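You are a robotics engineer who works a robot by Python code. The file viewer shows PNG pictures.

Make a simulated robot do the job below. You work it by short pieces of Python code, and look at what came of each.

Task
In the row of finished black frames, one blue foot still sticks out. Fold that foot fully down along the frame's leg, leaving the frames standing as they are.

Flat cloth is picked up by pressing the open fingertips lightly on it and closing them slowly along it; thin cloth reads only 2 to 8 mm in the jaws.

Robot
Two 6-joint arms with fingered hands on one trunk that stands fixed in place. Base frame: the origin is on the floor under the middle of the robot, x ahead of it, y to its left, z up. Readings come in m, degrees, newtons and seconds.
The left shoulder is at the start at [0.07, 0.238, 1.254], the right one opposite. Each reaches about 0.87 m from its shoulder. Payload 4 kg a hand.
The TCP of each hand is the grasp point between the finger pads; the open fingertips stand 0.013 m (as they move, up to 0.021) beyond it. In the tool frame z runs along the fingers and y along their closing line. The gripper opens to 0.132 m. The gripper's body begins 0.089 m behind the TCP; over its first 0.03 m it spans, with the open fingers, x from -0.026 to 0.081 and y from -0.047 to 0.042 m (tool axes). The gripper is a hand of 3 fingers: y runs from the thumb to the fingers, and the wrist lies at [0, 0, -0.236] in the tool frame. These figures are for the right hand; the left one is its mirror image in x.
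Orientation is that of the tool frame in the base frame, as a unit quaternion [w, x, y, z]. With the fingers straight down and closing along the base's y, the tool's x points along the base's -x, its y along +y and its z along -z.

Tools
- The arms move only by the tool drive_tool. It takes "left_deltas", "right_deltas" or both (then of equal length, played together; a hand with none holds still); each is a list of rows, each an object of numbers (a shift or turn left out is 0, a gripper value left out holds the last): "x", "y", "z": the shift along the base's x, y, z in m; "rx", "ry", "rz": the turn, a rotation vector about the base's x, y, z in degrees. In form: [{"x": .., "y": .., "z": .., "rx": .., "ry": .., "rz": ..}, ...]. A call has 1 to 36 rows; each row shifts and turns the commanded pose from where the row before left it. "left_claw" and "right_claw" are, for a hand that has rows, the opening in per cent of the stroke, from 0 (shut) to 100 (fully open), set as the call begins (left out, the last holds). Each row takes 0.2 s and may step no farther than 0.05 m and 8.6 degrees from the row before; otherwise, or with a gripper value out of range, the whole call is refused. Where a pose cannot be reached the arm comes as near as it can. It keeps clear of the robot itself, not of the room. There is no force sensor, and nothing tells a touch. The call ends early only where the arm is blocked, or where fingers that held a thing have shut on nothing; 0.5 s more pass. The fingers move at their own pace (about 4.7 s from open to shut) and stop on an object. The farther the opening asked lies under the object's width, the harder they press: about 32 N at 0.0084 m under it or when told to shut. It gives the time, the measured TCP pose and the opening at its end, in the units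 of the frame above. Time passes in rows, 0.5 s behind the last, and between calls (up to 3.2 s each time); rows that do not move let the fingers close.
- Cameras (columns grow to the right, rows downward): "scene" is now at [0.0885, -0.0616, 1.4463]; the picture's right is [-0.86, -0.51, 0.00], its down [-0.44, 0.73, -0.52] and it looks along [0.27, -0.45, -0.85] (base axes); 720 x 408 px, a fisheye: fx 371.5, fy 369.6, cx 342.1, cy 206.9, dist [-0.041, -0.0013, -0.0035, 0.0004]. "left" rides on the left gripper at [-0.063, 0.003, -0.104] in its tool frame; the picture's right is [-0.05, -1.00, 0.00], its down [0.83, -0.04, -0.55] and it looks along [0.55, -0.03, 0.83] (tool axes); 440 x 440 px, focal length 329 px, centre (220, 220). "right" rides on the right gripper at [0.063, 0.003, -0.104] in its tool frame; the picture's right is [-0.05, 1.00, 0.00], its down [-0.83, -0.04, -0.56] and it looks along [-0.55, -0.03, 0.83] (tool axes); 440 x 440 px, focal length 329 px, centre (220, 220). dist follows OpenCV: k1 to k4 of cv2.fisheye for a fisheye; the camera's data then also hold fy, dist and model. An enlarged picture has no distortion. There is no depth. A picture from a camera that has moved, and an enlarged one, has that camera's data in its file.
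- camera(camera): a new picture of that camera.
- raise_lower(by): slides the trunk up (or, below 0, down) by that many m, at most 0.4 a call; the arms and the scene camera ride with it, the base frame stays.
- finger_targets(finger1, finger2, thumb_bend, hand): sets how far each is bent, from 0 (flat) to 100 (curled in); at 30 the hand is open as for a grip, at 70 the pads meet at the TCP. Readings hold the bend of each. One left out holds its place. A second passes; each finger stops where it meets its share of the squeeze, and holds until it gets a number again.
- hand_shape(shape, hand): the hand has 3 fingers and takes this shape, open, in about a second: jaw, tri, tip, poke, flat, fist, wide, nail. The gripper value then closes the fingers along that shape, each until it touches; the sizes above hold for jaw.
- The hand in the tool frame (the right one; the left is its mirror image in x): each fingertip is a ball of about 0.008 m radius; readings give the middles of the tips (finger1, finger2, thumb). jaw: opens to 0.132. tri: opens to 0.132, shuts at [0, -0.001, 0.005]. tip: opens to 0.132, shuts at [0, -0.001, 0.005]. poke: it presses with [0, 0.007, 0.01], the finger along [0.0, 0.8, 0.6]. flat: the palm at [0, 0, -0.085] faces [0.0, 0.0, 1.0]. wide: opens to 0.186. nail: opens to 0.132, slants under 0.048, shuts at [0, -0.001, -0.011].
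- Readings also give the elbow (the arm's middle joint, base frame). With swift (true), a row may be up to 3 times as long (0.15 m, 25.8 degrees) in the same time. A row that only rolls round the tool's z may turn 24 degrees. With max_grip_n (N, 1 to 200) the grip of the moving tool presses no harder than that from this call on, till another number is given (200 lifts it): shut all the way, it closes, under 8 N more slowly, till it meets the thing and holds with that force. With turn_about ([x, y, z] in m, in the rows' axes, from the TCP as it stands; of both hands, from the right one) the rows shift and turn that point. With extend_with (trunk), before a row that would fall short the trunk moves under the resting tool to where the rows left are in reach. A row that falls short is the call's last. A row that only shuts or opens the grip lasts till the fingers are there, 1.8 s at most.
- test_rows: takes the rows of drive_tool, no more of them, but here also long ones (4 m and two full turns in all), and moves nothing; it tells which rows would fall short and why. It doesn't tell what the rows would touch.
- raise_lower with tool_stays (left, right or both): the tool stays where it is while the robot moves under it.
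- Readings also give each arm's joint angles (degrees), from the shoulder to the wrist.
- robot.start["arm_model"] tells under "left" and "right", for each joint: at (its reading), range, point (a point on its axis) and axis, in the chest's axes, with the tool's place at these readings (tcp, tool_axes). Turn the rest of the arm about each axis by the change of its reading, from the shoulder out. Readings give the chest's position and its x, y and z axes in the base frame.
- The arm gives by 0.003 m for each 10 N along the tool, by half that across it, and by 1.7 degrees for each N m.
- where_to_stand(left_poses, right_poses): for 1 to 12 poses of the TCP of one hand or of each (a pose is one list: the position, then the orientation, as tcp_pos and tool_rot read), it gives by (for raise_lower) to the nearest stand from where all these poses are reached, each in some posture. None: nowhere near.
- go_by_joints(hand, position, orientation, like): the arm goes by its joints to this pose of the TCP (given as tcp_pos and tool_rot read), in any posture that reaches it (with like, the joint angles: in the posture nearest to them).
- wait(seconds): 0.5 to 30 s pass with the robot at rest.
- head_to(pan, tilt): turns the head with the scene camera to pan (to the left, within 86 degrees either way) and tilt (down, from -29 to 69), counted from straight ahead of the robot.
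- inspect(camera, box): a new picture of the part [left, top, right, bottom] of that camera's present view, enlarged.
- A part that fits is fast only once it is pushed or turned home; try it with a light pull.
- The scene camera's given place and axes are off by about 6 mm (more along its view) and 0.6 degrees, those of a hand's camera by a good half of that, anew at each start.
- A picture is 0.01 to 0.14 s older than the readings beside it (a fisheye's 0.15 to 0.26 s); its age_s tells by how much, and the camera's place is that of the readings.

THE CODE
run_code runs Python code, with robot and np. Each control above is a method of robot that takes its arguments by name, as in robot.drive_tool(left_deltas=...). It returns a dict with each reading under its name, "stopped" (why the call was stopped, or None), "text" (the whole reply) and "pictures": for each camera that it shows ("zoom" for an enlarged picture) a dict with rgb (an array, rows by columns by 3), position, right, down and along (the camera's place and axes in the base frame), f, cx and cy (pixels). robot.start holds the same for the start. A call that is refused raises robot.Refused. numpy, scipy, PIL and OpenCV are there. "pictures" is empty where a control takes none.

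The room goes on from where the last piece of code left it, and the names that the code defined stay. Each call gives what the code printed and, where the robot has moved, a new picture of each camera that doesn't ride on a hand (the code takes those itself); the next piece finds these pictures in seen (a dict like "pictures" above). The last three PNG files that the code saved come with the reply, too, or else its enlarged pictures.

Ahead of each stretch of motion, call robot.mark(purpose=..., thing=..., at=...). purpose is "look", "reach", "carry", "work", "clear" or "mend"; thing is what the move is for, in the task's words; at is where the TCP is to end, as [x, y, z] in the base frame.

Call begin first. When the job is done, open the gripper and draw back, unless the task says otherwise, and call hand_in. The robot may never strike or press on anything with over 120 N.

Request:
begin()

```text
The code runs in /workdir/runs/start0.
time_s: 0.0
left_tcp_pos: [0.3143, 0.3263, 1.1258]
left_tool_rot: [-0.001, 0.0, 1.0, 0.0]
left_opening: 0.1317
left_shape: jaw
left_bend: [30.0, 30.0, 30.0]
left_fingertips: [[-0.0123, 0.0732, 0.0047], [0.0117, 0.0743, 0.0045], [0.0012, -0.0747, 0.0041]]
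left_joint angles: [12.5, 120.6, 0.0, 138.8, -59.7, 76.7, -48.3]
left_elbow: [0.066, 0.5143, 1.4199]
right_tcp_pos: [0.28, -0.3512, 1.1901]
right_tool_rot: [-0.001, 0.0, 1.0, -0.001]
right_opening: 0.1319
right_shape: jaw
right_bend: [30.0, 30.0, 30.0]
right_fingertips: [[0.0114, 0.0743, 0.0039], [-0.012, 0.0742, 0.0049], [0.0002, -0.0747, 0.0042]]
right_joint angles: [35.7, 98.9, 0.0, 136.2, -57.7, 108.3, 138.6]
right_elbow: [0.0669, -0.5538, 1.3132]
trunk travel left (down, up): [-0.7, 0.24]
chest position: [0.0015, -0.001, 1.2546]
chest axes: [[1.0, -0.0004, -0.0011], [0.0004, 1.0, 0.0001], [0.0011, -0.0001, 1.0]]
head pan, tilt: [-59.0, 58.3]
at 0 s; pictures: scene
```

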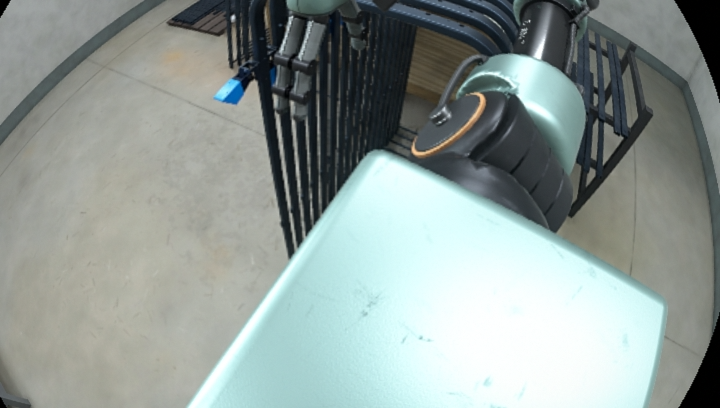

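```python
from PIL import Image
print(robot.start.keys())
print(robot.start['arm_model'])
p=robot.start['pictures']['scene']
print({k:v for k,v in p.items() if k!='rgb'})
r=robot.camera(camera='right'); Image.fromarray(r['pictures']['right']['rgb']).resize((880,880)).save('r.png')
print({k:v for k,v in r['pictures']['right'].items() if k!='rgb'})
z=robot.inspect(camera='scene',box=[180,0,380,140]); Image.fromarray(z['pictures']['zoom']['rgb']).save('z.png')
print({k:v for k,v in z['pictures']['zoom'].items() if k!='rgb'}, z['pictures']['zoom']['rgb'].shape)
l=robot.camera(camera='left'); Image.fromarray(l['pictures']['left']['rgb']).save('l.png')
```

```text
dict_keys(['stopped', 'text', 'time_s', 'left_tcp_pos', 'left_tool_rot', 'left_opening', 'left_shape', 'left_bend', 'left_fingertips', 'left_joint angles', 'left_elbow', 'right_tcp_pos', 'right_tool_rot', 'right_opening', 'right_shape', 'right_bend', 'right_fingertips', 'right_joint angles', 'right_elbow', 'trunk travel left (down, up)', 'chest position', 'chest axes', 'head pan, tilt', 'pictures', 'arm_model'])
{'left': {'at': [12.54, 120.56, 0.0, 138.8, -59.74, 76.68, -48.25], 'range': [[-66.0, 170.0], [-23.0, 147.0], [0.0, 0.0], [2.0, 144.0], [-164.0, 164.0], [-115.0, 115.0], [-172.0, 172.0]], 'point': [[0.0686, 0.168, 0.0005], [0.0686, 0.2378, 0.0005], [0.0579, 0.3207, 0.0482], [0.0622, 0.5139, 0.166], [0.1553, 0.4654, 0.1575], [0.3111, 0.3264, 0.1083], [0.3111, 0.3264, 0.0533]], 'axis': [[0.0, -1.0, 0.0001], [0.9759, 0.0, 0.2183], [0.0, 0.0, 0.0], [0.188, 0.5083, -0.8404], [-0.7263, 0.648, 0.2295], [0.6658, 0.7461, 0.0006], [-0.0011, 0.0001, 1.0]], 'slides': [False, False, False, False, False, False, False], 'tcp': [0.3113, 0.3264, -0.128], 'tool_axes': [[-1.0, -0.0001, -0.0011], [-0.0001, 1.0, -0.0001], [0.0011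, -0.0001, -1.0]]}, 'right': {'at': [35.67, 98.93, 0.0, 136.19, -57.75, 108.34, 138.56], 'range': [[-66.0, 170.0], [-23.0, 147.0], [0.0, 0.0], [2.0, 144.0], [-164.0, 164.0], [-115.0, 115.0], [-172.0, 172.0]], 'point': [[0.0686, -0.1677, 0.0005], [0.0686, -0.2375, 0.0005], [0.0598, -0.3325, 0.0127], [0.0638, -0.5541, 0.0585], [0.1428, -0.5026, 0.1053], [0.2773, -0.3497, 0.1725], [0.2774, -0.3498, 0.1175]], 'axis': [[0.0, -1.0, 0.0001], [-0.8117, -0.0001, -0.584], [0.0, 0.0, 0.0], [-0.577, 0.1554, 0.8019], [0.6273, 0.713, 0.3133], [-0.7502, 0.6612, -0.0024], [0.0008, -0.0027, -1.0]], 'slides': [False, False, False, False, False, False, False], 'tcp': [0.2775, -0.3503, -0.0638], 'tool_axes': [[-1.0, -0.0009, -0.0008], [-0.0009, 1.0, -0.0027], [0.0008, -0.0027, -1.0]]}}
{'position': array([ 0.0885, -0.0616,  1.4463]), 'right': array([-0.8573, -0.5148,  0.0009]), 'down': array([-0.4388,  0.7299, -0.5242]), 'along': array([ 0.2692, -0.4498, -0.8516]), 'f': 371.5, 'cx': 342.1, 'cy': 206.9, 'fy': 369.6, 'dist': array([-0.041 , -0.0013, -0.0035,  0.0004]), 'model': 'fisheye', 'age_s': 0.208}
{'position': array([ 0.2156, -0.3475,  1.2933]), 'right': array([ 0.0509,  0.9987, -0.0025]), 'down': array([ 0.8304, -0.0409,  0.5557]), 'along': array([ 0.5548, -0.0304, -0.8315]), 'f': 328.7, 'cx': 220.0, 'cy': 220.0, 'age_s': 0.029}
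{'position': array([ 0.0885, -0.0616,  1.4463]), 'right': array([-0.8573, -0.5148,  0.0009]), 'down': array([-0.4388,  0.7299, -0.5242]), 'along': array([ 0.2692, -0.4498, -0.8516]), 'f': 1086.7, 'cx': 593.1, 'cy': 840.2, 'age_s': 0.208} (720, 720, 3)
at 0 s; pictures: r.png, z.png, l.png
```

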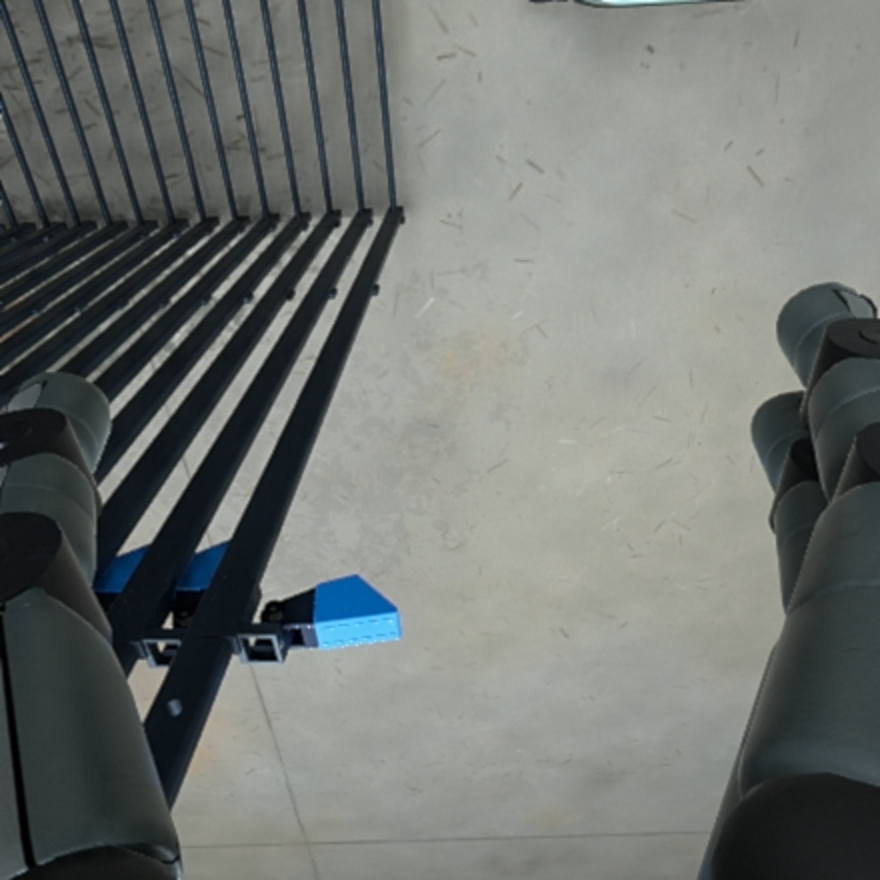

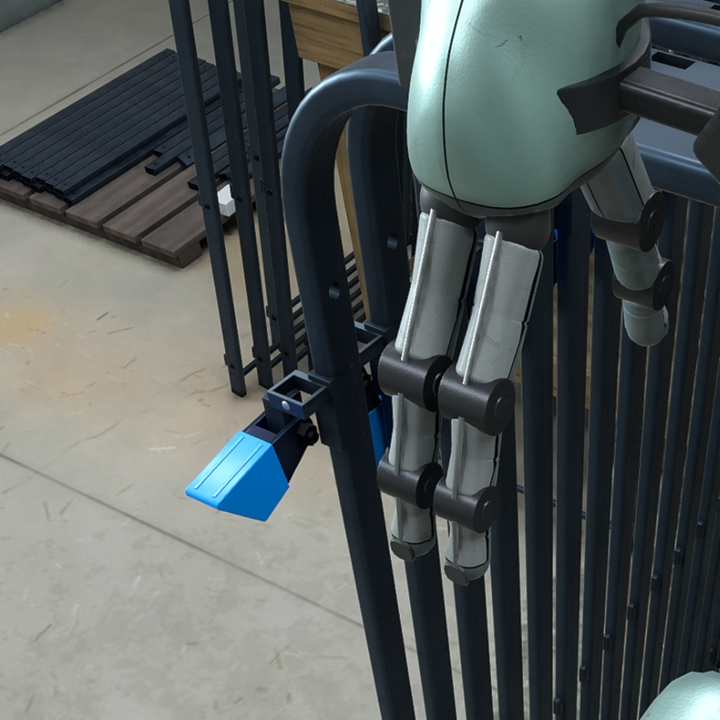

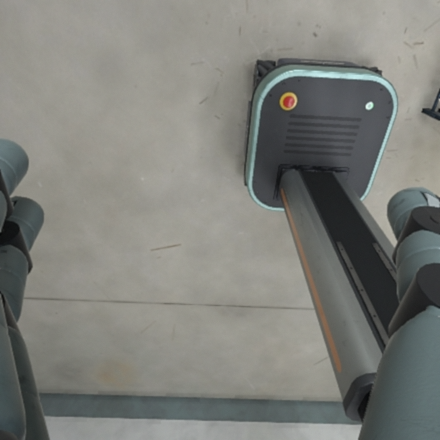

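```python
z1=robot.inspect(camera='scene',box=[205,45,285,125])['pictures']['zoom']; Image.fromarray(z1['rgb']).save('z1.png')
z2=robot.inspect(camera='right',box=[105,260,215,370])['pictures']['zoom']; Image.fromarray(z2['rgb']).save('z2.png')
z3=robot.inspect(camera='right',box=[40,250,160,370])['pictures']['zoom']; Image.fromarray(z3['rgb']).save('z3.png')
for z in (z1,z2,z3): print({k:v for k,v in z.items() if k!='rgb'}, z['rgb'].shape)
```

```text
{'position': array([ 0.0885, -0.0616,  1.4463]), 'right': array([-0.8573, -0.5148,  0.0009]), 'down': array([-0.4388,  0.7299, -0.5242]), 'along': array([ 0.2692, -0.4498, -0.8516]), 'f': 2624.7, 'cx': 1122.7, 'cy': 1317.9, 'age_s': 0.208} (720, 720, 3)
{'position': array([ 0.2156, -0.3475,  1.2933]), 'right': array([ 0.0509,  0.9987, -0.0025]), 'down': array([ 0.8304, -0.0409,  0.5557]), 'along': array([ 0.5548, -0.0304, -0.8315]), 'f': 1314.6, 'cx': 460.0, 'cy': -160.0, 'age_s': 0.029} (440, 440, 3)
{'position': array([ 0.2156, -0.3475,  1.2933]), 'right': array([ 0.0509,  0.9987, -0.0025]), 'down': array([ 0.8304, -0.0409,  0.5557]), 'along': array([ 0.5548, -0.0304, -0.8315]), 'f': 1205.1, 'cx': 660.0, 'cy': -110.0, 'age_s': 0.029} (440, 440, 3)
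at 0 s; pictures: z1.png, z2.png, z3.png
```

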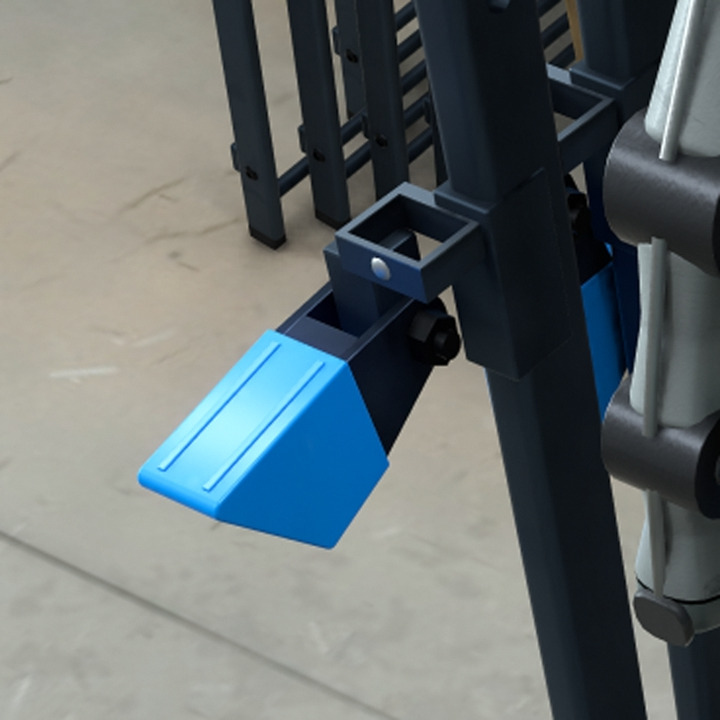

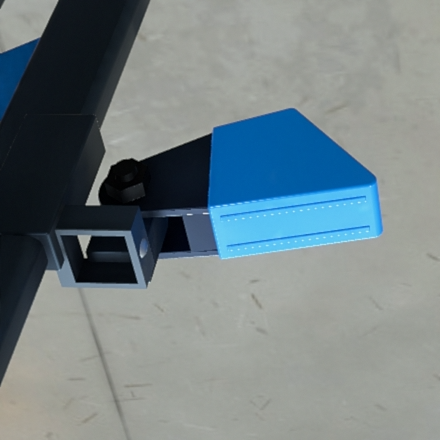

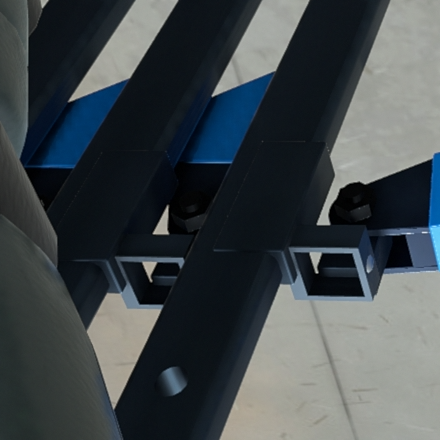

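```python
def ray(p,uv):
    d=p['along']+p['right']*(uv[0]-p['cx'])/p['f']+p['down']*(uv[1]-p['cy'])/p['f']
    return np.array(p['position']),d/np.linalg.norm(d)
def tri(*obs):
    A=np.zeros((3,3));b=np.zeros(3);R=[]
    for p,uv in obs:
        o,d=ray(p,uv);M=np.eye(3)-np.outer(d,d);A+=M;b+=M@o;R.append((o,M))
    X=np.linalg.solve(A,b)
    return X,[float(np.linalg.norm(M@(X-o))) for o,M in R]
def proj(p,X):
    v=np.array(X)-p['position'];return np.array([p['cx']+p['f']*(v@p['right'])/(v@p['along']),p['cy']+p['f']*(v@p['down'])/(v@p['along'])])
pts={'top_h_near':((348,362),(209,207)),'top_h_far':((270,330),(219,259)),'tip_near':((217,507),(375,183)),'tip_far':((139,472),(381,236)),
'bot_h':((389,462),(213,127)),'bot_c':((331,548),(294,108)),'bolt':((447,346),(127,170)),'ring_nl':((478,222),(55,229)),'ring_no':((420,266),(131,230)),'ring_fo':((336,233),(148,287)),'rivet':((380,267),(144,247))}
P={}
for k,(a,b) in pts.items():
    P[k],e=tri((z1,a),(z2,b));print(k,P[k].round(4),np.round(e,4))
z4=robot.inspect(camera='scene',box=[200,0,480,280])['pictures']['zoom']; Image.fromarray(z4['rgb']).save('z4.png')
z5=robot.inspect(camera='right',box=[0,0,230,230])['pictures']['zoom']; Image.fromarray(z5['rgb']).resize((880,880)).save('z5.png')
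```

```text
top_h_near [ 0.5599 -0.4506  0.9917] [0.0016 0.0016]
top_h_far [ 0.5882 -0.4517  0.9901] [0.002 0.002]
tip_near [ 0.5578 -0.3945  0.9859] [0.0013 0.0013]
tip_far [ 0.5845 -0.3947  0.9857] [0.0017 0.0017]
bot_h [ 0.5615 -0.4557  0.9539] [0.0011 0.0011]
bot_c [ 0.5608 -0.4269  0.946 ] [0.0014 0.0014]
bolt [ 0.5541 -0.4802  0.9792] [0.0016 0.0016]
ring_nl [ 0.547  -0.4955  1.0103] [0.0013 0.0013]
ring_no [ 0.5441 -0.4694  1.0144] [0.0011 0.0011]
ring_fo [ 0.5715 -0.4688  1.0146] [0.0015 0.0015]
rivet [ 0.5587 -0.469   1.009 ] [0.0013 0.0013]
at 0 s; pictures: z4.png, z5.png
```

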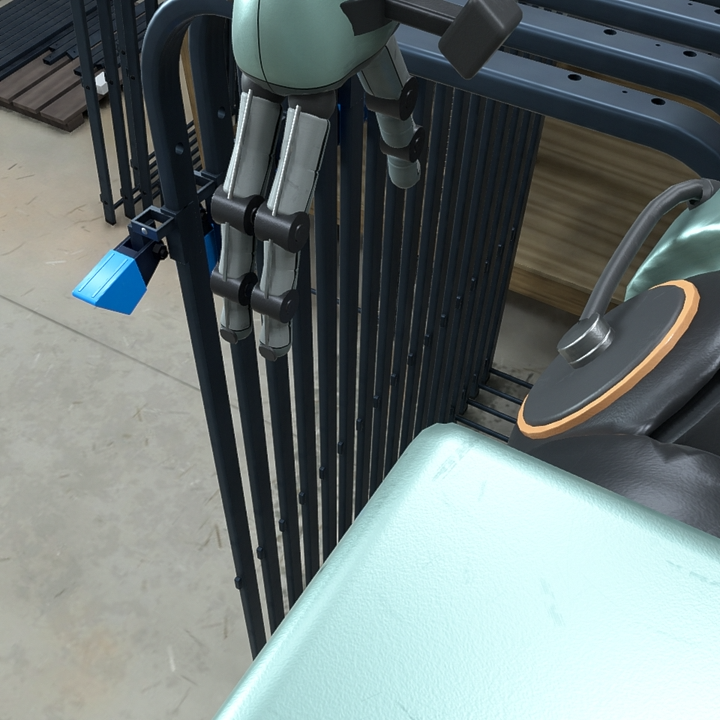

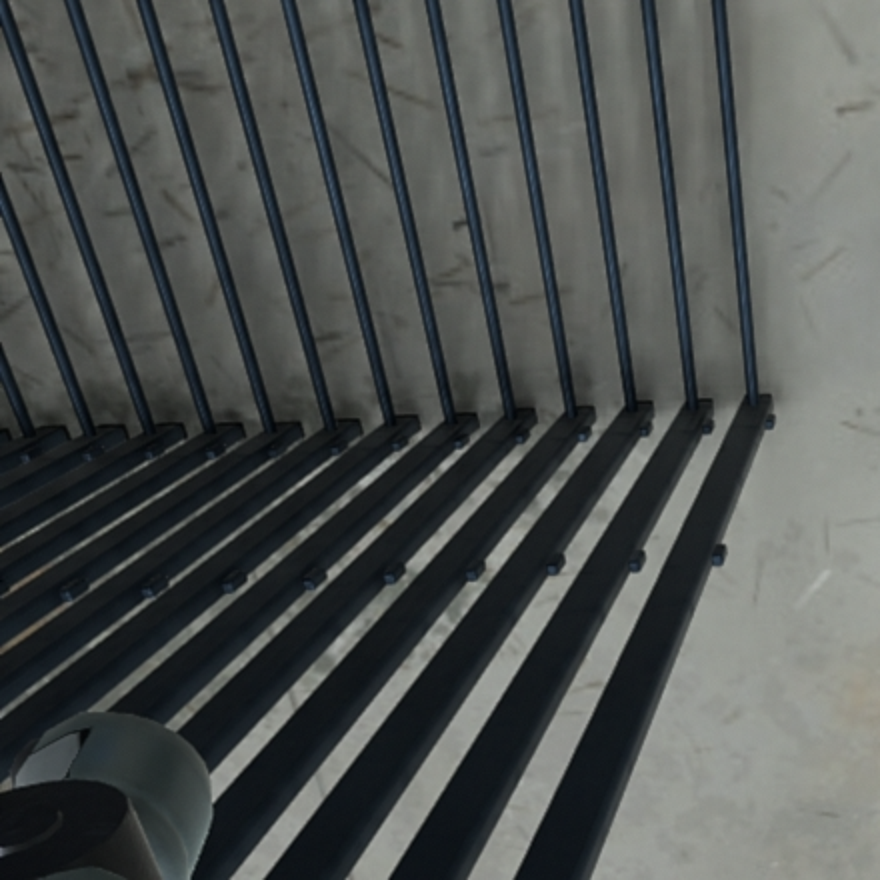

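```python
S0=robot.start['pictures']['scene']; R0=r['pictures']['right']
robot.mark(purpose='look',thing='blue foot and row of black frames',at=[0.28,-0.351,1.19])
h=robot.head_to(pan=-48,tilt=35)
print(h['text'])
S1=h['pictures']['scene'] if h['pictures'] else robot.camera(camera='scene')['pictures']['scene']
print({k:v for k,v in S1.items() if k!='rgb'})
Image.fromarray(S1['rgb']).resize((1440,816),Image.LANCZOS).save('s1.png')
```

```text
time_s: 1.3
left_tcp_pos: [0.314, 0.3266, 1.1261]
left_tool_rot: [-0.001, 0.0, 1.0, 0.0]
left_opening: 0.1317
left_shape: jaw
left_bend: [30.0, 30.0, 30.0]
left_fingertips: [[-0.0123, 0.0732, 0.0047], [0.0117, 0.0743, 0.0045], [0.0012, -0.0747, 0.0041]]
left_joint angles: [12.5, 120.6, 0.0, 138.7, -59.6, 76.7, -48.3]
left_elbow: [0.0623, 0.5143, 1.4186]
right_tcp_pos: [0.2802, -0.3509, 1.1903]
right_tool_rot: [-0.001, -0.001, 1.0, -0.001]
right_opening: 0.1319
right_shape: jaw
right_bend: [30.0, 30.0, 30.0]
right_fingertips: [[0.0114, 0.0743, 0.0039], [-0.012, 0.0742, 0.0049], [0.0002, -0.0747, 0.0042]]
right_joint angles: [35.3, 99.8, 0.0, 136.1, -57.5, 107.6, 138.1]
right_elbow: [0.0608, -0.5529, 1.3146]
trunk travel left (down, up): [-0.7, 0.24]
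chest position: [0.0015, -0.001, 1.2546]
chest axes: [[1.0, 0.0, -0.0011], [0.0, 1.0, 0.0002], [0.0011, -0.0002, 1.0]]
head pan, tilt: [-48.0, 35.0]
{'position': array([ 0.1139, -0.0693,  1.4803]), 'right': array([-7.431e-01, -6.692e-01,  7.000e-04]), 'down': array([-0.3847,  0.4263, -0.8187]), 'along': array([ 0.5476, -0.6086, -0.5742]), 'f': 371.5, 'cx': 342.1, 'cy': 206.9, 'fy': 369.6, 'dist': array([-0.041 , -0.0013, -0.0035,  0.0004]), 'model': 'fisheye', 'age_s': 0.206}
at 1 s; pictures: scene, s1.png
```

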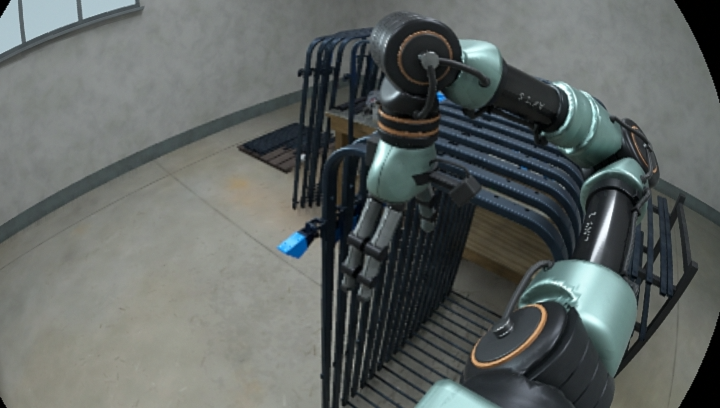

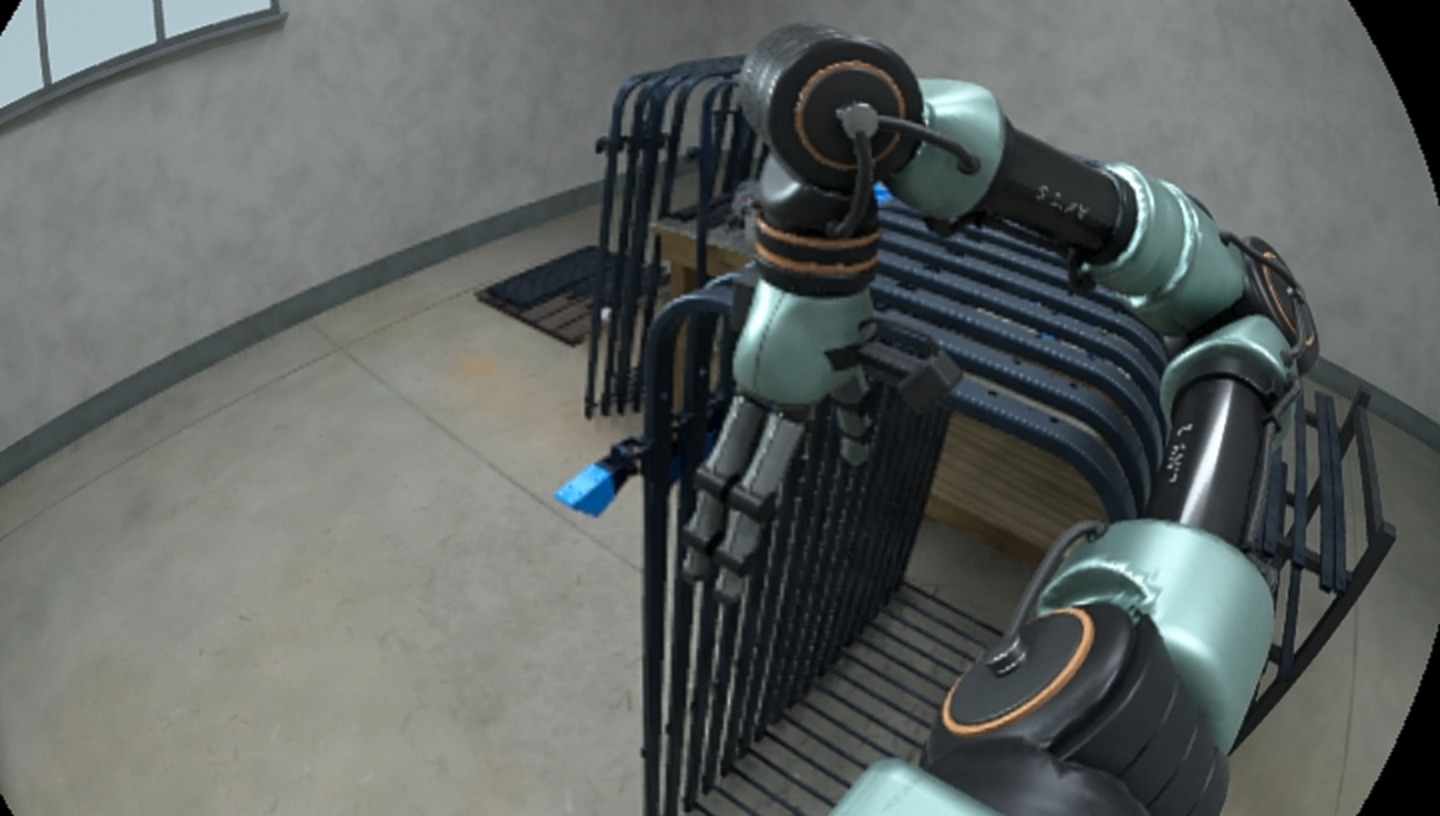

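```python
z6=robot.inspect(camera='scene',box=[270,190,350,270])['pictures']['zoom']; Image.fromarray(z6['rgb']).save('z6.png')
z7=robot.inspect(camera='scene',box=[260,100,568,408])['pictures']['zoom']; Image.fromarray(z7['rgb']).save('z7.png')
z8=robot.inspect(camera='scene',box=[420,70,600,250])['pictures']['zoom']; Image.fromarray(z8['rgb']).save('z8.png')
for z in (z6,z7,z8): print({k:v for k,v in z.items() if k!='rgb'}, z['rgb'].shape)
```

```text
{'position': array([ 0.1139, -0.0693,  1.4803]), 'right': array([-7.431e-01, -6.692e-01,  7.000e-04]), 'down': array([-0.3847,  0.4263, -0.8187]), 'along': array([ 0.5476, -0.6086, -0.5742]), 'f': 2685.9, 'cx': 598.7, 'cy': 187.1, 'age_s': 0.206} (720, 720, 3)
{'position': array([ 0.1139, -0.0693,  1.4803]), 'right': array([-7.431e-01, -6.692e-01,  7.000e-04]), 'down': array([-0.3847,  0.4263, -0.8187]), 'along': array([ 0.5476, -0.6086, -0.5742]), 'f': 655.1, 'cx': 170.1, 'cy': 230.8, 'age_s': 0.206} (720, 720, 3)
{'position': array([ 0.1139, -0.0693,  1.4803]), 'right': array([-7.431e-01, -6.692e-01,  7.000e-04]), 'down': array([-0.3847,  0.4263, -0.8187]), 'along': array([ 0.5476, -0.6086, -0.5742]), 'f': 1011.7, 'cx': -217.1, 'cy': 536.3, 'age_s': 0.206} (720, 720, 3)
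at 1 s; pictures: z6.png, z7.png, z8.png
```

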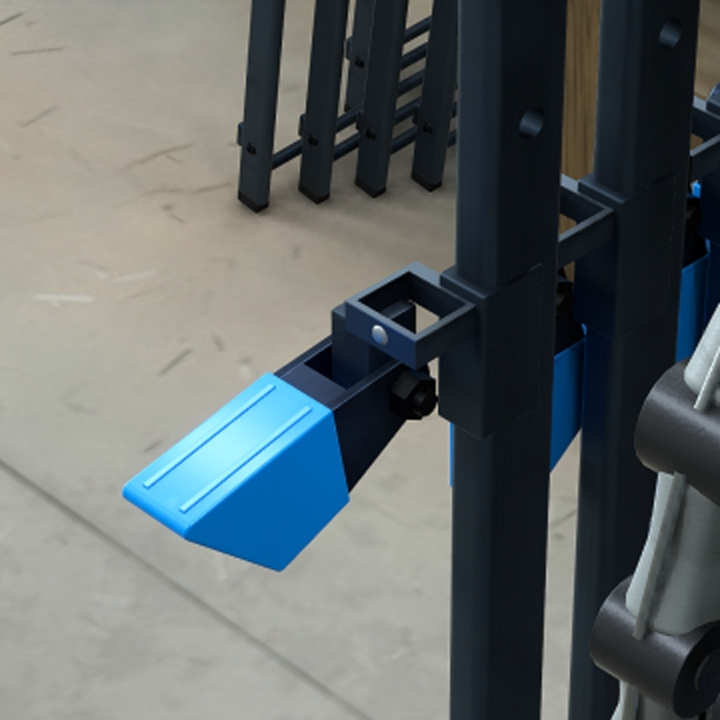

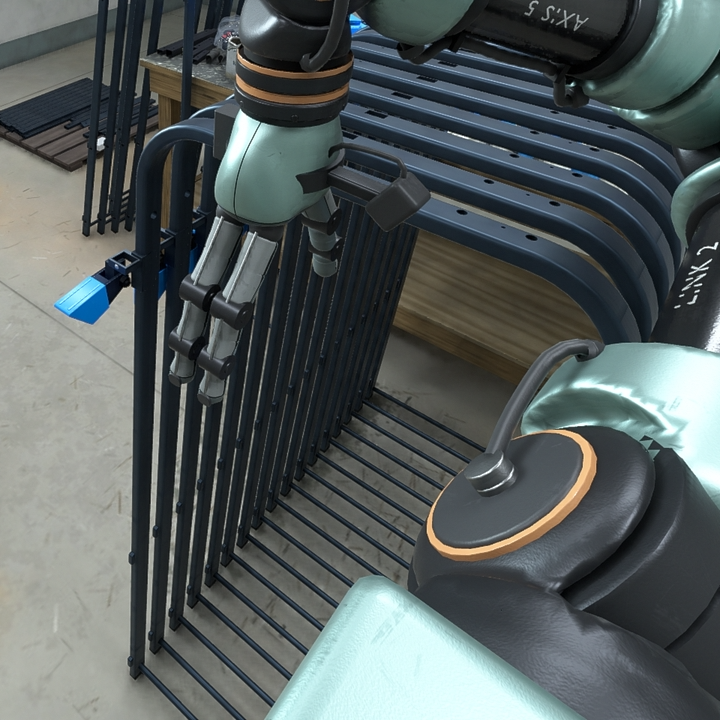

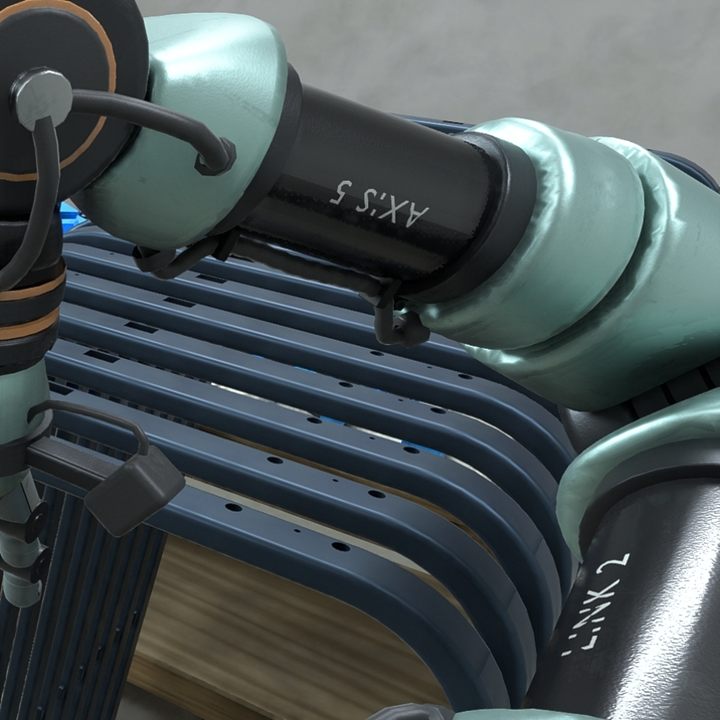

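```python
print('bottom',tri((z7,(135,678)),(z5,(380,199))))
print('lug',tri((z7,(131,557)),(z5,(359.5,277.5))))
print('hole',tri((z6,(531,124)),(z3,(173,381))))
print('bolt2',tri((z6,(566,292)),(z3,(189,205))))
p6={'top_h_near':(331,411),'top_h_far':(271,372),'tip_near':(186,535),'tip_far':(123,490),'bot_h':(349,497),'bot_c':(280,571),'bolt':(425,399),'ring_nl':(474,305),'ring_no':(415,339),'ring_fo':(346,302),'rivet':(379,335)}
for k,(a,b) in pts.items():
    X,e=tri((z6,p6[k]),(z2,b));X3,e3=tri((z6,p6[k]),(z1,a),(z2,b),(z2,b));P[k]=X3;print(k,X.round(4),np.round(e,4),X3.round(4))
def onplane(p,uv,p0,n):
    o,d=ray(p,uv);n=np.array(n,float);return o+d*((np.array(p0)-o)@n)/(d@n)
# bottom rod direction
for zz in (0.04,0.06):
  a=onplane(z5,(376,200),[0,0,zz],[0,0,1]);b=onplane(z5,(359.5,0),[0,0,zz],[0,0,1]);print(a,b,np.degrees(np.arctan2(*(a-b)[[1,0]])))
  a=onplane(z7,(143,668),[0,0,zz],[0,0,1]);b=onplane(z7,(193,718),[0,0,zz],[0,0,1]);print(a,b,np.degrees(np.arctan2(*(a-b)[[1,0]])))
```

```text
bottom (array([ 0.55860894, -0.4549702 , -0.07088583]), [6.896629643190545e-05, 6.896629643181446e-05])
lug (array([ 0.54748027, -0.4562505 ,  0.41419132]), [0.0010749527416901968, 0.0010749527416902519])
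hole (array([ 0.54032697, -0.51526534,  1.06872525]), [0.00021755567792525104, 0.00021755567792519897])
bolt2 (array([ 0.5493354 , -0.53900133,  0.99098389]), [0.0014359343263660742, 0.0014359343263662704])
top_h_near [ 0.5566 -0.4496  0.9972] [0.0005 0.0005] [ 0.5586 -0.4503  0.9941]
top_h_far [ 0.5818 -0.4499  0.9978] [0.0001 0.0001] [ 0.5852 -0.4509  0.9937]
tip_near [ 0.5552 -0.3942  0.9898] [0.0001 0.0001] [ 0.5566 -0.3944  0.9877]
tip_far [ 0.5815 -0.3944  0.9902] [0.0001 0.0001] [ 0.5832 -0.3946  0.9877]
bot_h [ 0.5564 -0.454   0.9618] [0.001 0.001] [ 0.5592 -0.455   0.9574]
bot_c [ 0.5557 -0.4257  0.9537] [0.0005 0.0005] [ 0.5585 -0.4264  0.9495]
bolt [ 0.5476 -0.4775  0.9887] [0.001 0.001] [ 0.5512 -0.4791  0.9835]
ring_nl [ 0.543  -0.4936  1.0162] [0.0007 0.0007] [ 0.5453 -0.4948  1.0129]
ring_no [ 0.5407 -0.4682  1.0197] [0.0009 0.0009] [ 0.5427 -0.469   1.0168]
ring_fo [ 0.5679 -0.4677  1.0196] [0.0004 0.0004] [ 0.5699 -0.4684  1.0169]
rivet [ 0.5549 -0.4677  1.0144] [0.0006 0.0006] [ 0.557  -0.4685  1.0114]
[ 0.53228544 -0.45414662  0.04      ] [ 0.20924182 -0.4522329   0.04      ] -0.33941674965148894
[ 0.52724548 -0.45027364  0.04      ] [ 0.40063555 -0.45273892  0.04      ] 1.115489954474203
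[ 0.52723181 -0.45244476  0.06      ] [ 0.20934329 -0.45056159  0.06      ] -0.33941674965148466
[ 0.52150577 -0.44498344  0.06      ] [ 0.39665394 -0.44741449  0.06      ] 1.1154899544742218
at 1 s; pictures: none, as the robot has not moved
```

```python
from scipy.spatial.transform import Rotation as Rot, Slerp
from scipy.optimize import least_squares
n=np.array([0,1,0.061]);p0=[0.54,-0.515,1.069]
for uv in [(462,211),(531,236),(580,262),(615,300),(630,340),(200,127),(170,135),(152,165),(148,200)]:
    print(uv,onplane(z7,uv,p0,n).round(3))
AM=robot.start['arm_model']['right']
q0=np.array(AM['at'])
def fk(q,chest=np.array([0.0015,-0.001,1.2546])):
    R=np.eye(3);t=np.zeros(3);pts=[]
    for i in range(7):
        a=np.array(AM['axis'][i]);p=np.array(AM['point'][i])
        pts.append(R@p+t+chest)
        if np.linalg.norm(a)<.5: continue
        Ri=Rot.from_rotvec(a/np.linalg.norm(a)*np.radians(q[i]-q0[i])).as_matrix()
        t=t+R@(p-Ri@p);R=R@Ri
    return R@np.array(AM['tcp'])+t+chest,R@np.array(AM['tool_axes']).T,np.array(pts)
idx=[0,1,3,4,5,6]
lo=np.array(AM['range'])[idx,0];hi=np.array(AM['range'])[idx,1]
def ik(p,R,qi,dz=0):
    ch=np.array([0.0015,-0.001,1.2546+dz])
    def full(x):
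        q=np.zeros(7);q[idx]=x;return q
    def f(x):
        a,b,_=fk(full(x),ch);return np.r_[(a-p),0.2*Rot.from_matrix(b@R.T).as_rotvec()]
    s=least_squares(f,np.clip(np.array(qi)[idx],lo+1e-3,hi-1e-3),bounds=(lo,hi),x_scale=50,xtol=1e-12,ftol=1e-12,gtol=1e-12)
    q=full(s.x);return q,np.linalg.norm(s.fun),fk(q,ch)[2]
def q2R(q): return Rot.from_quat([q[1],q[2],q[3],q[0]]).as_matrix()
def R2q(R):
    x=Rot.from_matrix(R).as_quat();return [x[3],x[0],x[1],x[2]]
Rd=q2R([0,0,1,0])
def ori(tilt,yaw,roll=0): return Rot.from_euler('z',yaw,degrees=True).as_matrix()@Rot.from_euler('x',-tilt,degrees=True).as_matrix()@Rd@Rot.from_euler('z',roll,degrees=True).as_matrix()
np.set_printoptions(suppress=True,precision=4,linewidth=160)
for dz in (0,0.12,0.2):
  for yaw in (0,25,45):
    q=q0
    for p,t in (([0.568,-0.41,1.01],35),([0.568,-0.45,0.92],60),([0.568,-0.45,0.92],80)):
        q,e,J=ik(np.array(p),ori(t,yaw),q,dz);print(dz,yaw,t,q.round(0),round(e,4),'elb',J[3].round(3),'wr',J[5].round(3))
```

```text
(462, 211) [ 0.227 -0.524  1.209]
(531, 236) [ 0.177 -0.524  1.21 ]
(580, 262) [ 0.143 -0.523  1.204]
(615, 300) [ 0.115 -0.522  1.187]
(630, 340) [ 0.097 -0.521  1.162]
(200, 127) [ 0.483 -0.523  1.195]
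(170, 135) [ 0.521 -0.521  1.174]
(152, 165) [ 0.545 -0.519  1.131]
(148, 200) [ 0.549 -0.516  1.085]
0 0 35 [-36. 147.   0. 108. -83.  37. 132.] 0.0936 elb [ 0.252 -0.413  1.455] wr [ 0.47  -0.376  1.227]
0 0 60 [ -53.  147.    0.  109. -126.   47.  166.] 0.1287 elb [ 0.302 -0.413  1.394] wr [ 0.438 -0.372  1.111]
0 0 80 [ -58.  147.    0.  113. -142.   65.  172.] 0.1641 elb [ 0.314 -0.413  1.371] wr [ 0.405 -0.361  1.072]
0 25 35 [ -36.  147.    0.  113. -104.   34.  129.] 0.0623 elb [ 0.252 -0.413  1.456] wr [ 0.45  -0.361  1.214]
0 25 60 [ -57.  147.    0.  114. -151.   54.  169.] 0.0828 elb [ 0.312 -0.413  1.377] wr [ 0.407 -0.359  1.08 ]
0 25 80 [ -65.  147.    0.  115. -163.   75.  172.] 0.1099 elb [ 0.326 -0.413  1.342] wr [ 0.373 -0.356  1.033]
0 45 35 [ -36.  147.    0.  115. -116.   31.  123.] 0.0332 elb [ 0.253 -0.413  1.454] wr [ 0.442 -0.356  1.206]
0 45 60 [ -60.  147.    0.  114. -164.   58.  166.] 0.0415 elb [ 0.318 -0.413  1.363] wr [ 0.393 -0.358  1.06 ]
0 45 80 [ -63.  147.    0.  115. -164.   72.  167.] 0.0777 elb [ 0.323 -0.413  1.352] wr [ 0.378 -0.354  1.046]
0.12 0 35 [-53. 147.   0. 103. -99.  26. 149.] 0.1039 elb [ 0.302 -0.413  1.514] wr [ 0.464 -0.39   1.242]
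0.12 0 60 [ -66.  147.    0.  100. -130.   36.  172.] 0.1539 elb [ 0.328 -0.413  1.457] wr [ 0.437 -0.399  1.16 ]
0.12 0 80 [ -66.  147.    0.  105. -140.   50.  172.] 0.1964 elb [ 0.328 -0.413  1.457] wr [ 0.416 -0.385  1.154]
0.12 25 35 [ -54.  147.    0.  107. -130.   27.  155.] 0.0745 elb [ 0.305 -0.413  1.509] wr [ 0.443 -0.377  1.226]
0.12 25 60 [ -66.  147.    0.  106. -153.   43.  172.] 0.1183 elb [ 0.328 -0.413  1.457] wr [ 0.412 -0.383  1.154]
0.12 25 80 [ -66.  147.    0.  110. -158.   56.  172.] 0.1588 elb [ 0.328 -0.413  1.457] wr [ 0.392 -0.37   1.15 ]
0.12 45 35 [  12.   30.    0.  105. -164.   89.   47.] 0.0426 elb [ 0.158 -0.398  1.109] wr [ 0.454 -0.372  1.219]
0.12 45 60 [  -2.   35.    0.   95. -164.   51.   44.] 0.0948 elb [ 0.091 -0.421  1.111] wr [ 0.408 -0.424  1.097]
0.12 45 80 [  0.   6.   0.  77. -82. -43. -83.] 0.0 elb [ 0.102 -0.274  1.057] wr [ 0.404 -0.285  0.961]
0.2 0 35 [  19.   25.    0.   86. -164.   95.   83.] 0.1024 elb [ 0.195 -0.376  1.192] wr [ 0.506 -0.399  1.25 ]
0.2 0 60 [  12.   29.    0.   77. -164.   72.   77.] 0.1787 elb [ 0.157 -0.392  1.186] wr [ 0.47  -0.44   1.161]
0.2 0 80 [   6.   32.    0.   82. -164.   66.   72.] 0.2394 elb [ 0.13  -0.407  1.188] wr [ 0.443 -0.446  1.159]
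0.2 25 35 [  13.   27.    0.   92. -164.   85.   61.] 0.0789 elb [ 0.162 -0.382  1.182] wr [ 0.474 -0.39   1.237]
0.2 25 60 [   4.   29.    0.   79. -164.   50.   52.] 0.1418 elb [ 0.122 -0.392  1.177] wr [ 0.431 -0.435  1.121]
0.2 25 80 [ 28.   0.   0.  22. -98. -64. -50.] 0.0 elb [ 0.247 -0.239  1.186] wr [ 0.47  -0.239  0.961]
0.2 45 35 [   8.   27.    0.   95. -164.   77.   44.] 0.0518 elb [ 0.141 -0.384  1.177] wr [ 0.455 -0.384  1.223]
0.2 45 60 [   0.   27.    0.   75. -164.   30.   33.] 0.0987 elb [ 0.102 -0.383  1.169] wr [ 0.401 -0.431  1.075]
0.2 45 80 [   8.    5.    0.   52. -103.  -43.  -57.] 0.0 elb [ 0.145 -0.266  1.143] wr [ 0.404 -0.285  0.961]
at 1 s; pictures: none, as the robot has not moved
```

```python
def ori2(pitch,lean,roll):
    # z forward/down by pitch, leaning to -y; tool y down/back, rolled toward -y
    p,l,r_=np.radians([pitch,lean,roll])
    z=np.array([np.cos(l)*np.cos(p),-np.sin(l),-np.cos(l)*np.sin(p)])
    y0=np.array([-np.sin(p),0,-np.cos(p)]);x0=np.cross(y0,z)
    y=np.cos(r_)*y0+np.sin(r_)*x0
    return np.column_stack([np.cross(y,z),y,z])
H=np.array([0.568,-0.478,0.987])
def arc(a,u=0.070,v=0.020):
    a=np.radians(a);return H+u*np.array([0,np.cos(a),-np.sin(a)])+v*np.array([0,np.sin(a),np.cos(a)])
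qn=np.array(h['right_joint angles'])
for pitch in (30,38):
  q=np.array([-40,135,0,120,-110,30,80.])
  for a,l,ro,v in ((8,4,0,0.05),(8,4,0,0.02),(30,5,8,.02),(50,6,15,.02),(70,10,22,.02),(86,14,28,.02)):
    q,e,J=ik(arc(a,v=v),ori2(pitch,l,ro),q);print(pitch,a,arc(a,v=v).round(3),q.round(0),round(e,4),'elb',J[3].round(3),'wr',J[5].round(3))
```

```text
30 8 [ 0.568 -0.402  1.027] [  -7.   64.    0.  125. -156.   52.   45.] 0.0 elb [ 0.082 -0.526  1.11 ] wr [ 0.364 -0.385  1.145]
30 8 [ 0.568 -0.406  0.997] [  -9.   59.    0.  122. -159.   49.   42.] 0.0 elb [ 0.073 -0.512  1.086] wr [ 0.364 -0.389  1.115]
30 30 [ 0.568 -0.407  0.969] [ -10.   52.    0.  120. -163.   48.   29.] 0.0 elb [ 0.066 -0.49   1.055] wr [ 0.364 -0.387  1.087]
30 50 [ 0.568 -0.418  0.946] [ -11.   50.    0.  117. -164.   45.   21.] 0.0021 elb [ 0.062 -0.483  1.046] wr [ 0.366 -0.395  1.065]
30 70 [ 0.568 -0.435  0.928] [ -10.   49.    0.  113. -164.   45.   12.] 0.0116 elb [ 0.064 -0.48   1.042] wr [ 0.372 -0.406  1.054]
30 86 [ 0.568 -0.453  0.919] [  -9.   49.    0.  111. -164.   46.    6.] 0.0199 elb [ 0.066 -0.481  1.043] wr [ 0.377 -0.417  1.049]
38 8 [ 0.568 -0.402  1.027] [ -31.  121.    0.  123. -164.   33.  107.] 0.0021 elb [ 0.18  -0.513  1.382] wr [ 0.383 -0.387  1.174]
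38 8 [ 0.568 -0.406  0.997] [ -33.  120.    0.  121. -164.   31.  106.] 0.0144 elb [ 0.182 -0.517  1.372] wr [ 0.384 -0.398  1.158]
38 30 [ 0.568 -0.407  0.969] [ -38.  124.    0.  119. -164.   29.  103.] 0.0279 elb [ 0.204 -0.503  1.381] wr [ 0.391 -0.399  1.147]
38 50 [ 0.568 -0.418  0.946] [ -42.  130.    0.  116. -164.   29.  101.] 0.0365 elb [ 0.23  -0.485  1.387] wr [ 0.401 -0.398  1.134]
38 70 [ 0.568 -0.435  0.928] [ -52.  143.    0.  113. -164.   37.  109.] 0.038 elb [ 0.289 -0.432  1.391] wr [ 0.416 -0.373  1.107]
38 86 [ 0.568 -0.453  0.919] [ -56.  146.    0.  111. -164.   42.  108.] 0.034 elb [ 0.307 -0.418  1.378] wr [ 0.417 -0.37   1.085]
at 1 s; pictures: none, as the robot has not moved
```

```python
for pitch in (45,52,60,70):
  for a,ls,ro,v in ((8,(4,8,12),0,0.05),(8,(4,8,12),0,0.02),(30,(2,6,10),8,.02),(50,(4,8,12),15,.02),(70,(6,10,14),22,.02),(86,(8,12,16),28,.02)):
    for l in ls:
      q,e,J=ik(arc(a,v=v),ori2(pitch,l,ro),np.array([-45,140,0,115,-120,30,80.]));print(pitch,a,l,q.round(0),round(e,4),'elb',J[3].round(3),'wr',J[5].round(3))
```

```text
45 8 4 [ -30.  128.    0.  121. -149.   28.  100.] 0.0 elb [ 0.196 -0.491  1.41 ] wr [ 0.401 -0.385  1.193]
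45 8 8 [ -33.  134.    0.  122. -152.   32.  109.] 0.0 elb [ 0.215 -0.47   1.426] wr [ 0.403 -0.369  1.192]
45 8 12 [ -35.  140.    0.  122. -152.   35.  115.] 0.0 elb [ 0.234 -0.445  1.44 ] wr [ 0.405 -0.353  1.19 ]
45 8 4 [ -36.  129.    0.  119. -160.   28.  111.] 0.0 elb [ 0.215 -0.487  1.4  ] wr [ 0.401 -0.389  1.164]
45 8 8 [ -38.  135.    0.  120. -160.   32.  117.] 0.0 elb [ 0.233 -0.466  1.414] wr [ 0.403 -0.373  1.163]
45 8 12 [ -40.  140.    0.  121. -159.   36.  122.] 0.0 elb [ 0.252 -0.443  1.425] wr [ 0.405 -0.357  1.161]
45 30 2 [ -40.  129.    0.  116. -164.   24.  106.] 0.0079 elb [ 0.222 -0.488  1.389] wr [ 0.404 -0.401  1.145]
45 30 6 [ -42.  135.    0.  117. -164.   29.  112.] 0.0073 elb [ 0.243 -0.466  1.402] wr [ 0.406 -0.383  1.144]
45 30 10 [ -44.  140.    0.  118. -164.   35.  119.] 0.0043 elb [ 0.264 -0.444  1.41 ] wr [ 0.407 -0.365  1.138]
45 50 4 [ -44.  132.    0.  114. -164.   25.  102.] 0.0163 elb [ 0.24  -0.477  1.388] wr [ 0.41  -0.403  1.131]
45 50 8 [ -47.  138.    0.  115. -164.   30.  109.] 0.0139 elb [ 0.265 -0.452  1.398] wr [ 0.413 -0.382  1.127]
45 50 12 [ -49.  143.    0.  116. -164.   36.  115.] 0.0091 elb [ 0.285 -0.429  1.401] wr [ 0.412 -0.364  1.118]
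45 70 6 [ -48.  133.    0.  111. -164.   25.   97.] 0.0207 elb [ 0.252 -0.472  1.381] wr [ 0.415 -0.41   1.117]
45 70 10 [ -50.  139.    0.  112. -164.   31.  104.] 0.0173 elb [ 0.276 -0.447  1.387] wr [ 0.418 -0.388  1.11 ]
45 70 14 [ -53.  144.    0.  113. -164.   37.  109.] 0.0115 elb [ 0.295 -0.427  1.387] wr [ 0.416 -0.371  1.1  ]
45 86 8 [ -50.  133.    0.  109. -164.   26.   91.] 0.0214 elb [ 0.257 -0.472  1.375] wr [ 0.418 -0.418  1.107]
45 86 12 [ -53.  139.    0.  110. -164.   32.   98.] 0.0176 elb [ 0.28  -0.449  1.379] wr [ 0.42  -0.397  1.099]
45 86 16 [ -55.  143.    0.  111. -164.   38.  103.] 0.0115 elb [ 0.298 -0.431  1.377] wr [ 0.418 -0.381  1.088]
52 8 4 [ -31.  134.    0.  117. -128.   23.   85.] 0.0 elb [ 0.21  -0.468  1.432] wr [ 0.423 -0.385  1.213]
52 8 8 [ -32.  139.    0.  118. -132.   26.   94.] 0.0 elb [ 0.225 -0.448  1.445] wr [ 0.424 -0.369  1.211]
52 8 12 [ -34.  144.    0.  119. -134.   29.  101.] 0.0 elb [ 0.24  -0.425  1.455] wr [ 0.426 -0.353  1.209]
52 8 4 [ -36.  135.    0.  115. -139.   22.   96.] 0.0 elb [ 0.227 -0.466  1.42 ] wr [ 0.423 -0.389  1.183]
52 8 8 [ -38.  139.    0.  116. -142.   26.  104.] 0.0 elb [ 0.242 -0.447  1.43 ] wr [ 0.424 -0.373  1.181]
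52 8 12 [ -39.  144.    0.  117. -142.   29.  109.] 0.0 elb [ 0.257 -0.425  1.439] wr [ 0.426 -0.357  1.179]
52 30 2 [ -41.  134.    0.  113. -151.   19.   98.] 0.0 elb [ 0.239 -0.469  1.404] wr [ 0.423 -0.399  1.155]
52 30 6 [ -42.  138.    0.  114. -152.   24.  104.] 0.0 elb [ 0.253 -0.451  1.413] wr [ 0.423 -0.383  1.155]
52 30 10 [ -44.  143.    0.  115. -151.   28.  108.] 0.0 elb [ 0.268 -0.431  1.42 ] wr [ 0.425 -0.366  1.153]
52 50 4 [ -46.  136.    0.  111. -159.   21.  101.] 0.0 elb [ 0.255 -0.462  1.394] wr [ 0.423 -0.401  1.132]
52 50 8 [ -47.  140.    0.  113. -158.   26.  104.] 0.0 elb [ 0.269 -0.445  1.401] wr [ 0.424 -0.385  1.131]
52 50 12 [ -48.  144.    0.  113. -155.   30.  107.] 0.0 elb [ 0.284 -0.426  1.406] wr [ 0.426 -0.369  1.128]
52 70 6 [ -49.  136.    0.  109. -164.   22.   98.] 0.0 elb [ 0.263 -0.463  1.382] wr [ 0.423 -0.411  1.113]
52 70 10 [ -51.  140.    0.  110. -161.   27.  100.] 0.0 elb [ 0.277 -0.447  1.387] wr [ 0.425 -0.394  1.111]
52 70 14 [ -52.  144.    0.  111. -158.   31.  102.] 0.0 elb [ 0.292 -0.428  1.391] wr [ 0.427 -0.378  1.109]
52 86 8 [ -51.  135.    0.  107. -164.   23.   92.] 0.0001 elb [ 0.265 -0.466  1.373] wr [ 0.424 -0.42   1.103]
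52 86 12 [ -53.  139.    0.  108. -161.   28.   93.] 0.0 elb [ 0.279 -0.45   1.378] wr [ 0.426 -0.404  1.101]
52 86 16 [ -54.  143.    0.  109. -158.   32.   95.] 0.0 elb [ 0.294 -0.432  1.381] wr [ 0.428 -0.388  1.098]
60 8 4 [-32. 141.   0. 111. -94.  20.  58.] 0.0 elb [ 0.228 -0.44   1.45 ] wr [ 0.45  -0.385  1.231]
60 8 8 [ -33.  145.    0.  112. -101.   22.   68.] 0.0 elb [ 0.239 -0.422  1.459] wr [ 0.451 -0.369  1.229]
60 8 12 [ -34.  147.    0.  114. -107.   24.   76.] 0.0049 elb [ 0.244 -0.413  1.463] wr [ 0.448 -0.359  1.227]
60 8 4 [ -37.  141.    0.  110. -104.   18.   67.] 0.0 elb [ 0.243 -0.441  1.436] wr [ 0.45  -0.389  1.201]
60 8 8 [ -38.  145.    0.  111. -111.   21.   78.] 0.0 elb [ 0.255 -0.423  1.443] wr [ 0.451 -0.373  1.2  ]
60 8 12 [ -39.  147.    0.  113. -116.   23.   85.] 0.0041 elb [ 0.261 -0.413  1.447] wr [ 0.449 -0.362  1.197]
60 30 2 [ -41.  140.    0.  108. -111.   14.   65.] 0.0 elb [ 0.255 -0.445  1.419] wr [ 0.45  -0.399  1.174]
60 30 6 [ -42.  143.    0.  110. -119.   18.   76.] 0.0 elb [ 0.265 -0.429  1.426] wr [ 0.45  -0.383  1.173]
60 30 10 [ -43.  147.    0.  111. -123.   21.   84.] 0.0009 elb [ 0.276 -0.413  1.431] wr [ 0.451 -0.367  1.171]
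60 50 4 [ -46.  141.    0.  107. -124.   15.   71.] 0.0 elb [ 0.269 -0.441  1.407] wr [ 0.45  -0.401  1.15 ]
60 50 8 [ -47.  144.    0.  108. -129.   19.   80.] 0.0 elb [ 0.28  -0.426  1.412] wr [ 0.451 -0.385  1.149]
60 50 12 [ -47.  147.    0.  109. -131.   22.   85.] 0.0026 elb [ 0.288 -0.413  1.416] wr [ 0.45  -0.372  1.147]
60 70 6 [ -49.  140.    0.  105. -131.   15.   70.] 0.0 elb [ 0.276 -0.444  1.394] wr [ 0.45  -0.411  1.132]
60 70 10 [ -50.  144.    0.  106. -134.   20.   77.] 0.0 elb [ 0.287 -0.429  1.398] wr [ 0.452 -0.394  1.13 ]
60 70 14 [ -51.  147.    0.  107. -135.   23.   81.] 0.0007 elb [ 0.298 -0.413  1.401] wr [ 0.453 -0.379  1.127]
60 86 8 [ -51.  139.    0.  103. -133.   16.   65.] 0.0 elb [ 0.278 -0.447  1.385] wr [ 0.451 -0.42   1.121]
60 86 12 [ -52.  143.    0.  104. -135.   21.   71.] 0.0 elb [ 0.289 -0.433  1.389] wr [ 0.452 -0.404  1.119]
60 86 16 [ -53.  146.    0.  105. -136.   25.   75.] 0.0 elb [ 0.301 -0.417  1.391] wr [ 0.454 -0.388  1.115]
70 8 4 [-35. 147.   0. 104. -57.  26.  25.] 0.003 elb [ 0.249 -0.413  1.458] wr [ 0.484 -0.389  1.248]
70 8 8 [-34. 147.   0. 106. -66.  25.  35.] 0.0111 elb [ 0.246 -0.413  1.46 ] wr [ 0.477 -0.382  1.245]
70 8 12 [-34. 147.   0. 108. -76.  26.  44.] 0.0195 elb [ 0.244 -0.413  1.462] wr [ 0.47  -0.376  1.243]
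70 8 4 [-40. 147.   0. 103. -60.  22.  28.] 0.0017 elb [ 0.264 -0.413  1.444] wr [ 0.486 -0.391  1.218]
70 8 8 [-39. 147.   0. 105. -71.  22.  39.] 0.0099 elb [ 0.262 -0.413  1.446] wr [ 0.478 -0.385  1.216]
70 8 12 [-38. 147.   0. 107. -82.  23.  49.] 0.0183 elb [ 0.26  -0.413  1.448] wr [ 0.471 -0.379  1.214]
70 30 2 [-44. 146.   0. 101. -57.  19.  17.] 0.0 elb [ 0.277 -0.416  1.427] wr [ 0.487 -0.399  1.191]
70 30 6 [-43. 147.   0. 103. -70.  19.  30.] 0.0066 elb [ 0.276 -0.413  1.43 ] wr [ 0.481 -0.39   1.19 ]
70 30 10 [-43. 147.   0. 105. -83.  20.  42.] 0.0149 elb [ 0.275 -0.413  1.432] wr [ 0.474 -0.384  1.188]
70 50 4 [-48. 147.   0. 100. -65.  17.  18.] 0.0 elb [ 0.288 -0.414  1.414] wr [ 0.487 -0.401  1.168]
70 50 8 [-47. 147.   0. 102. -80.  18.  32.] 0.0077 elb [ 0.287 -0.413  1.416] wr [ 0.48  -0.394  1.166]
70 50 12 [-47. 147.   0. 104. -92.  19.  44.] 0.0161 elb [ 0.286 -0.413  1.418] wr [ 0.473 -0.388  1.164]
70 70 6 [-51. 146.   0.  98. -72.  16.  16.] 0.0 elb [ 0.295 -0.417  1.4  ] wr [ 0.488 -0.411  1.149]
70 70 10 [-51. 147.   0. 100. -86.  18.  30.] 0.0055 elb [ 0.297 -0.413  1.403] wr [ 0.483 -0.401  1.147]
70 70 14 [-50. 147.   0. 102. -97.  20.  42.] 0.0139 elb [ 0.296 -0.413  1.405] wr [ 0.476 -0.395  1.145]
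70 86 8 [-53. 145.   0.  96. -77.  17.  14.] 0.0 elb [ 0.297 -0.422  1.391] wr [ 0.488 -0.42   1.138]
70 86 12 [-53. 147.   0.  97. -89.  19.  27.] 0.0025 elb [ 0.302 -0.413  1.394] wr [ 0.486 -0.407  1.136]
70 86 16 [ -53.  147.    0.   99. -100.   21.   38.] 0.011 elb [ 0.301 -0.413  1.395] wr [ 0.479 -0.401  1.133]
at 1 s; pictures: none, as the robot has not moved
```

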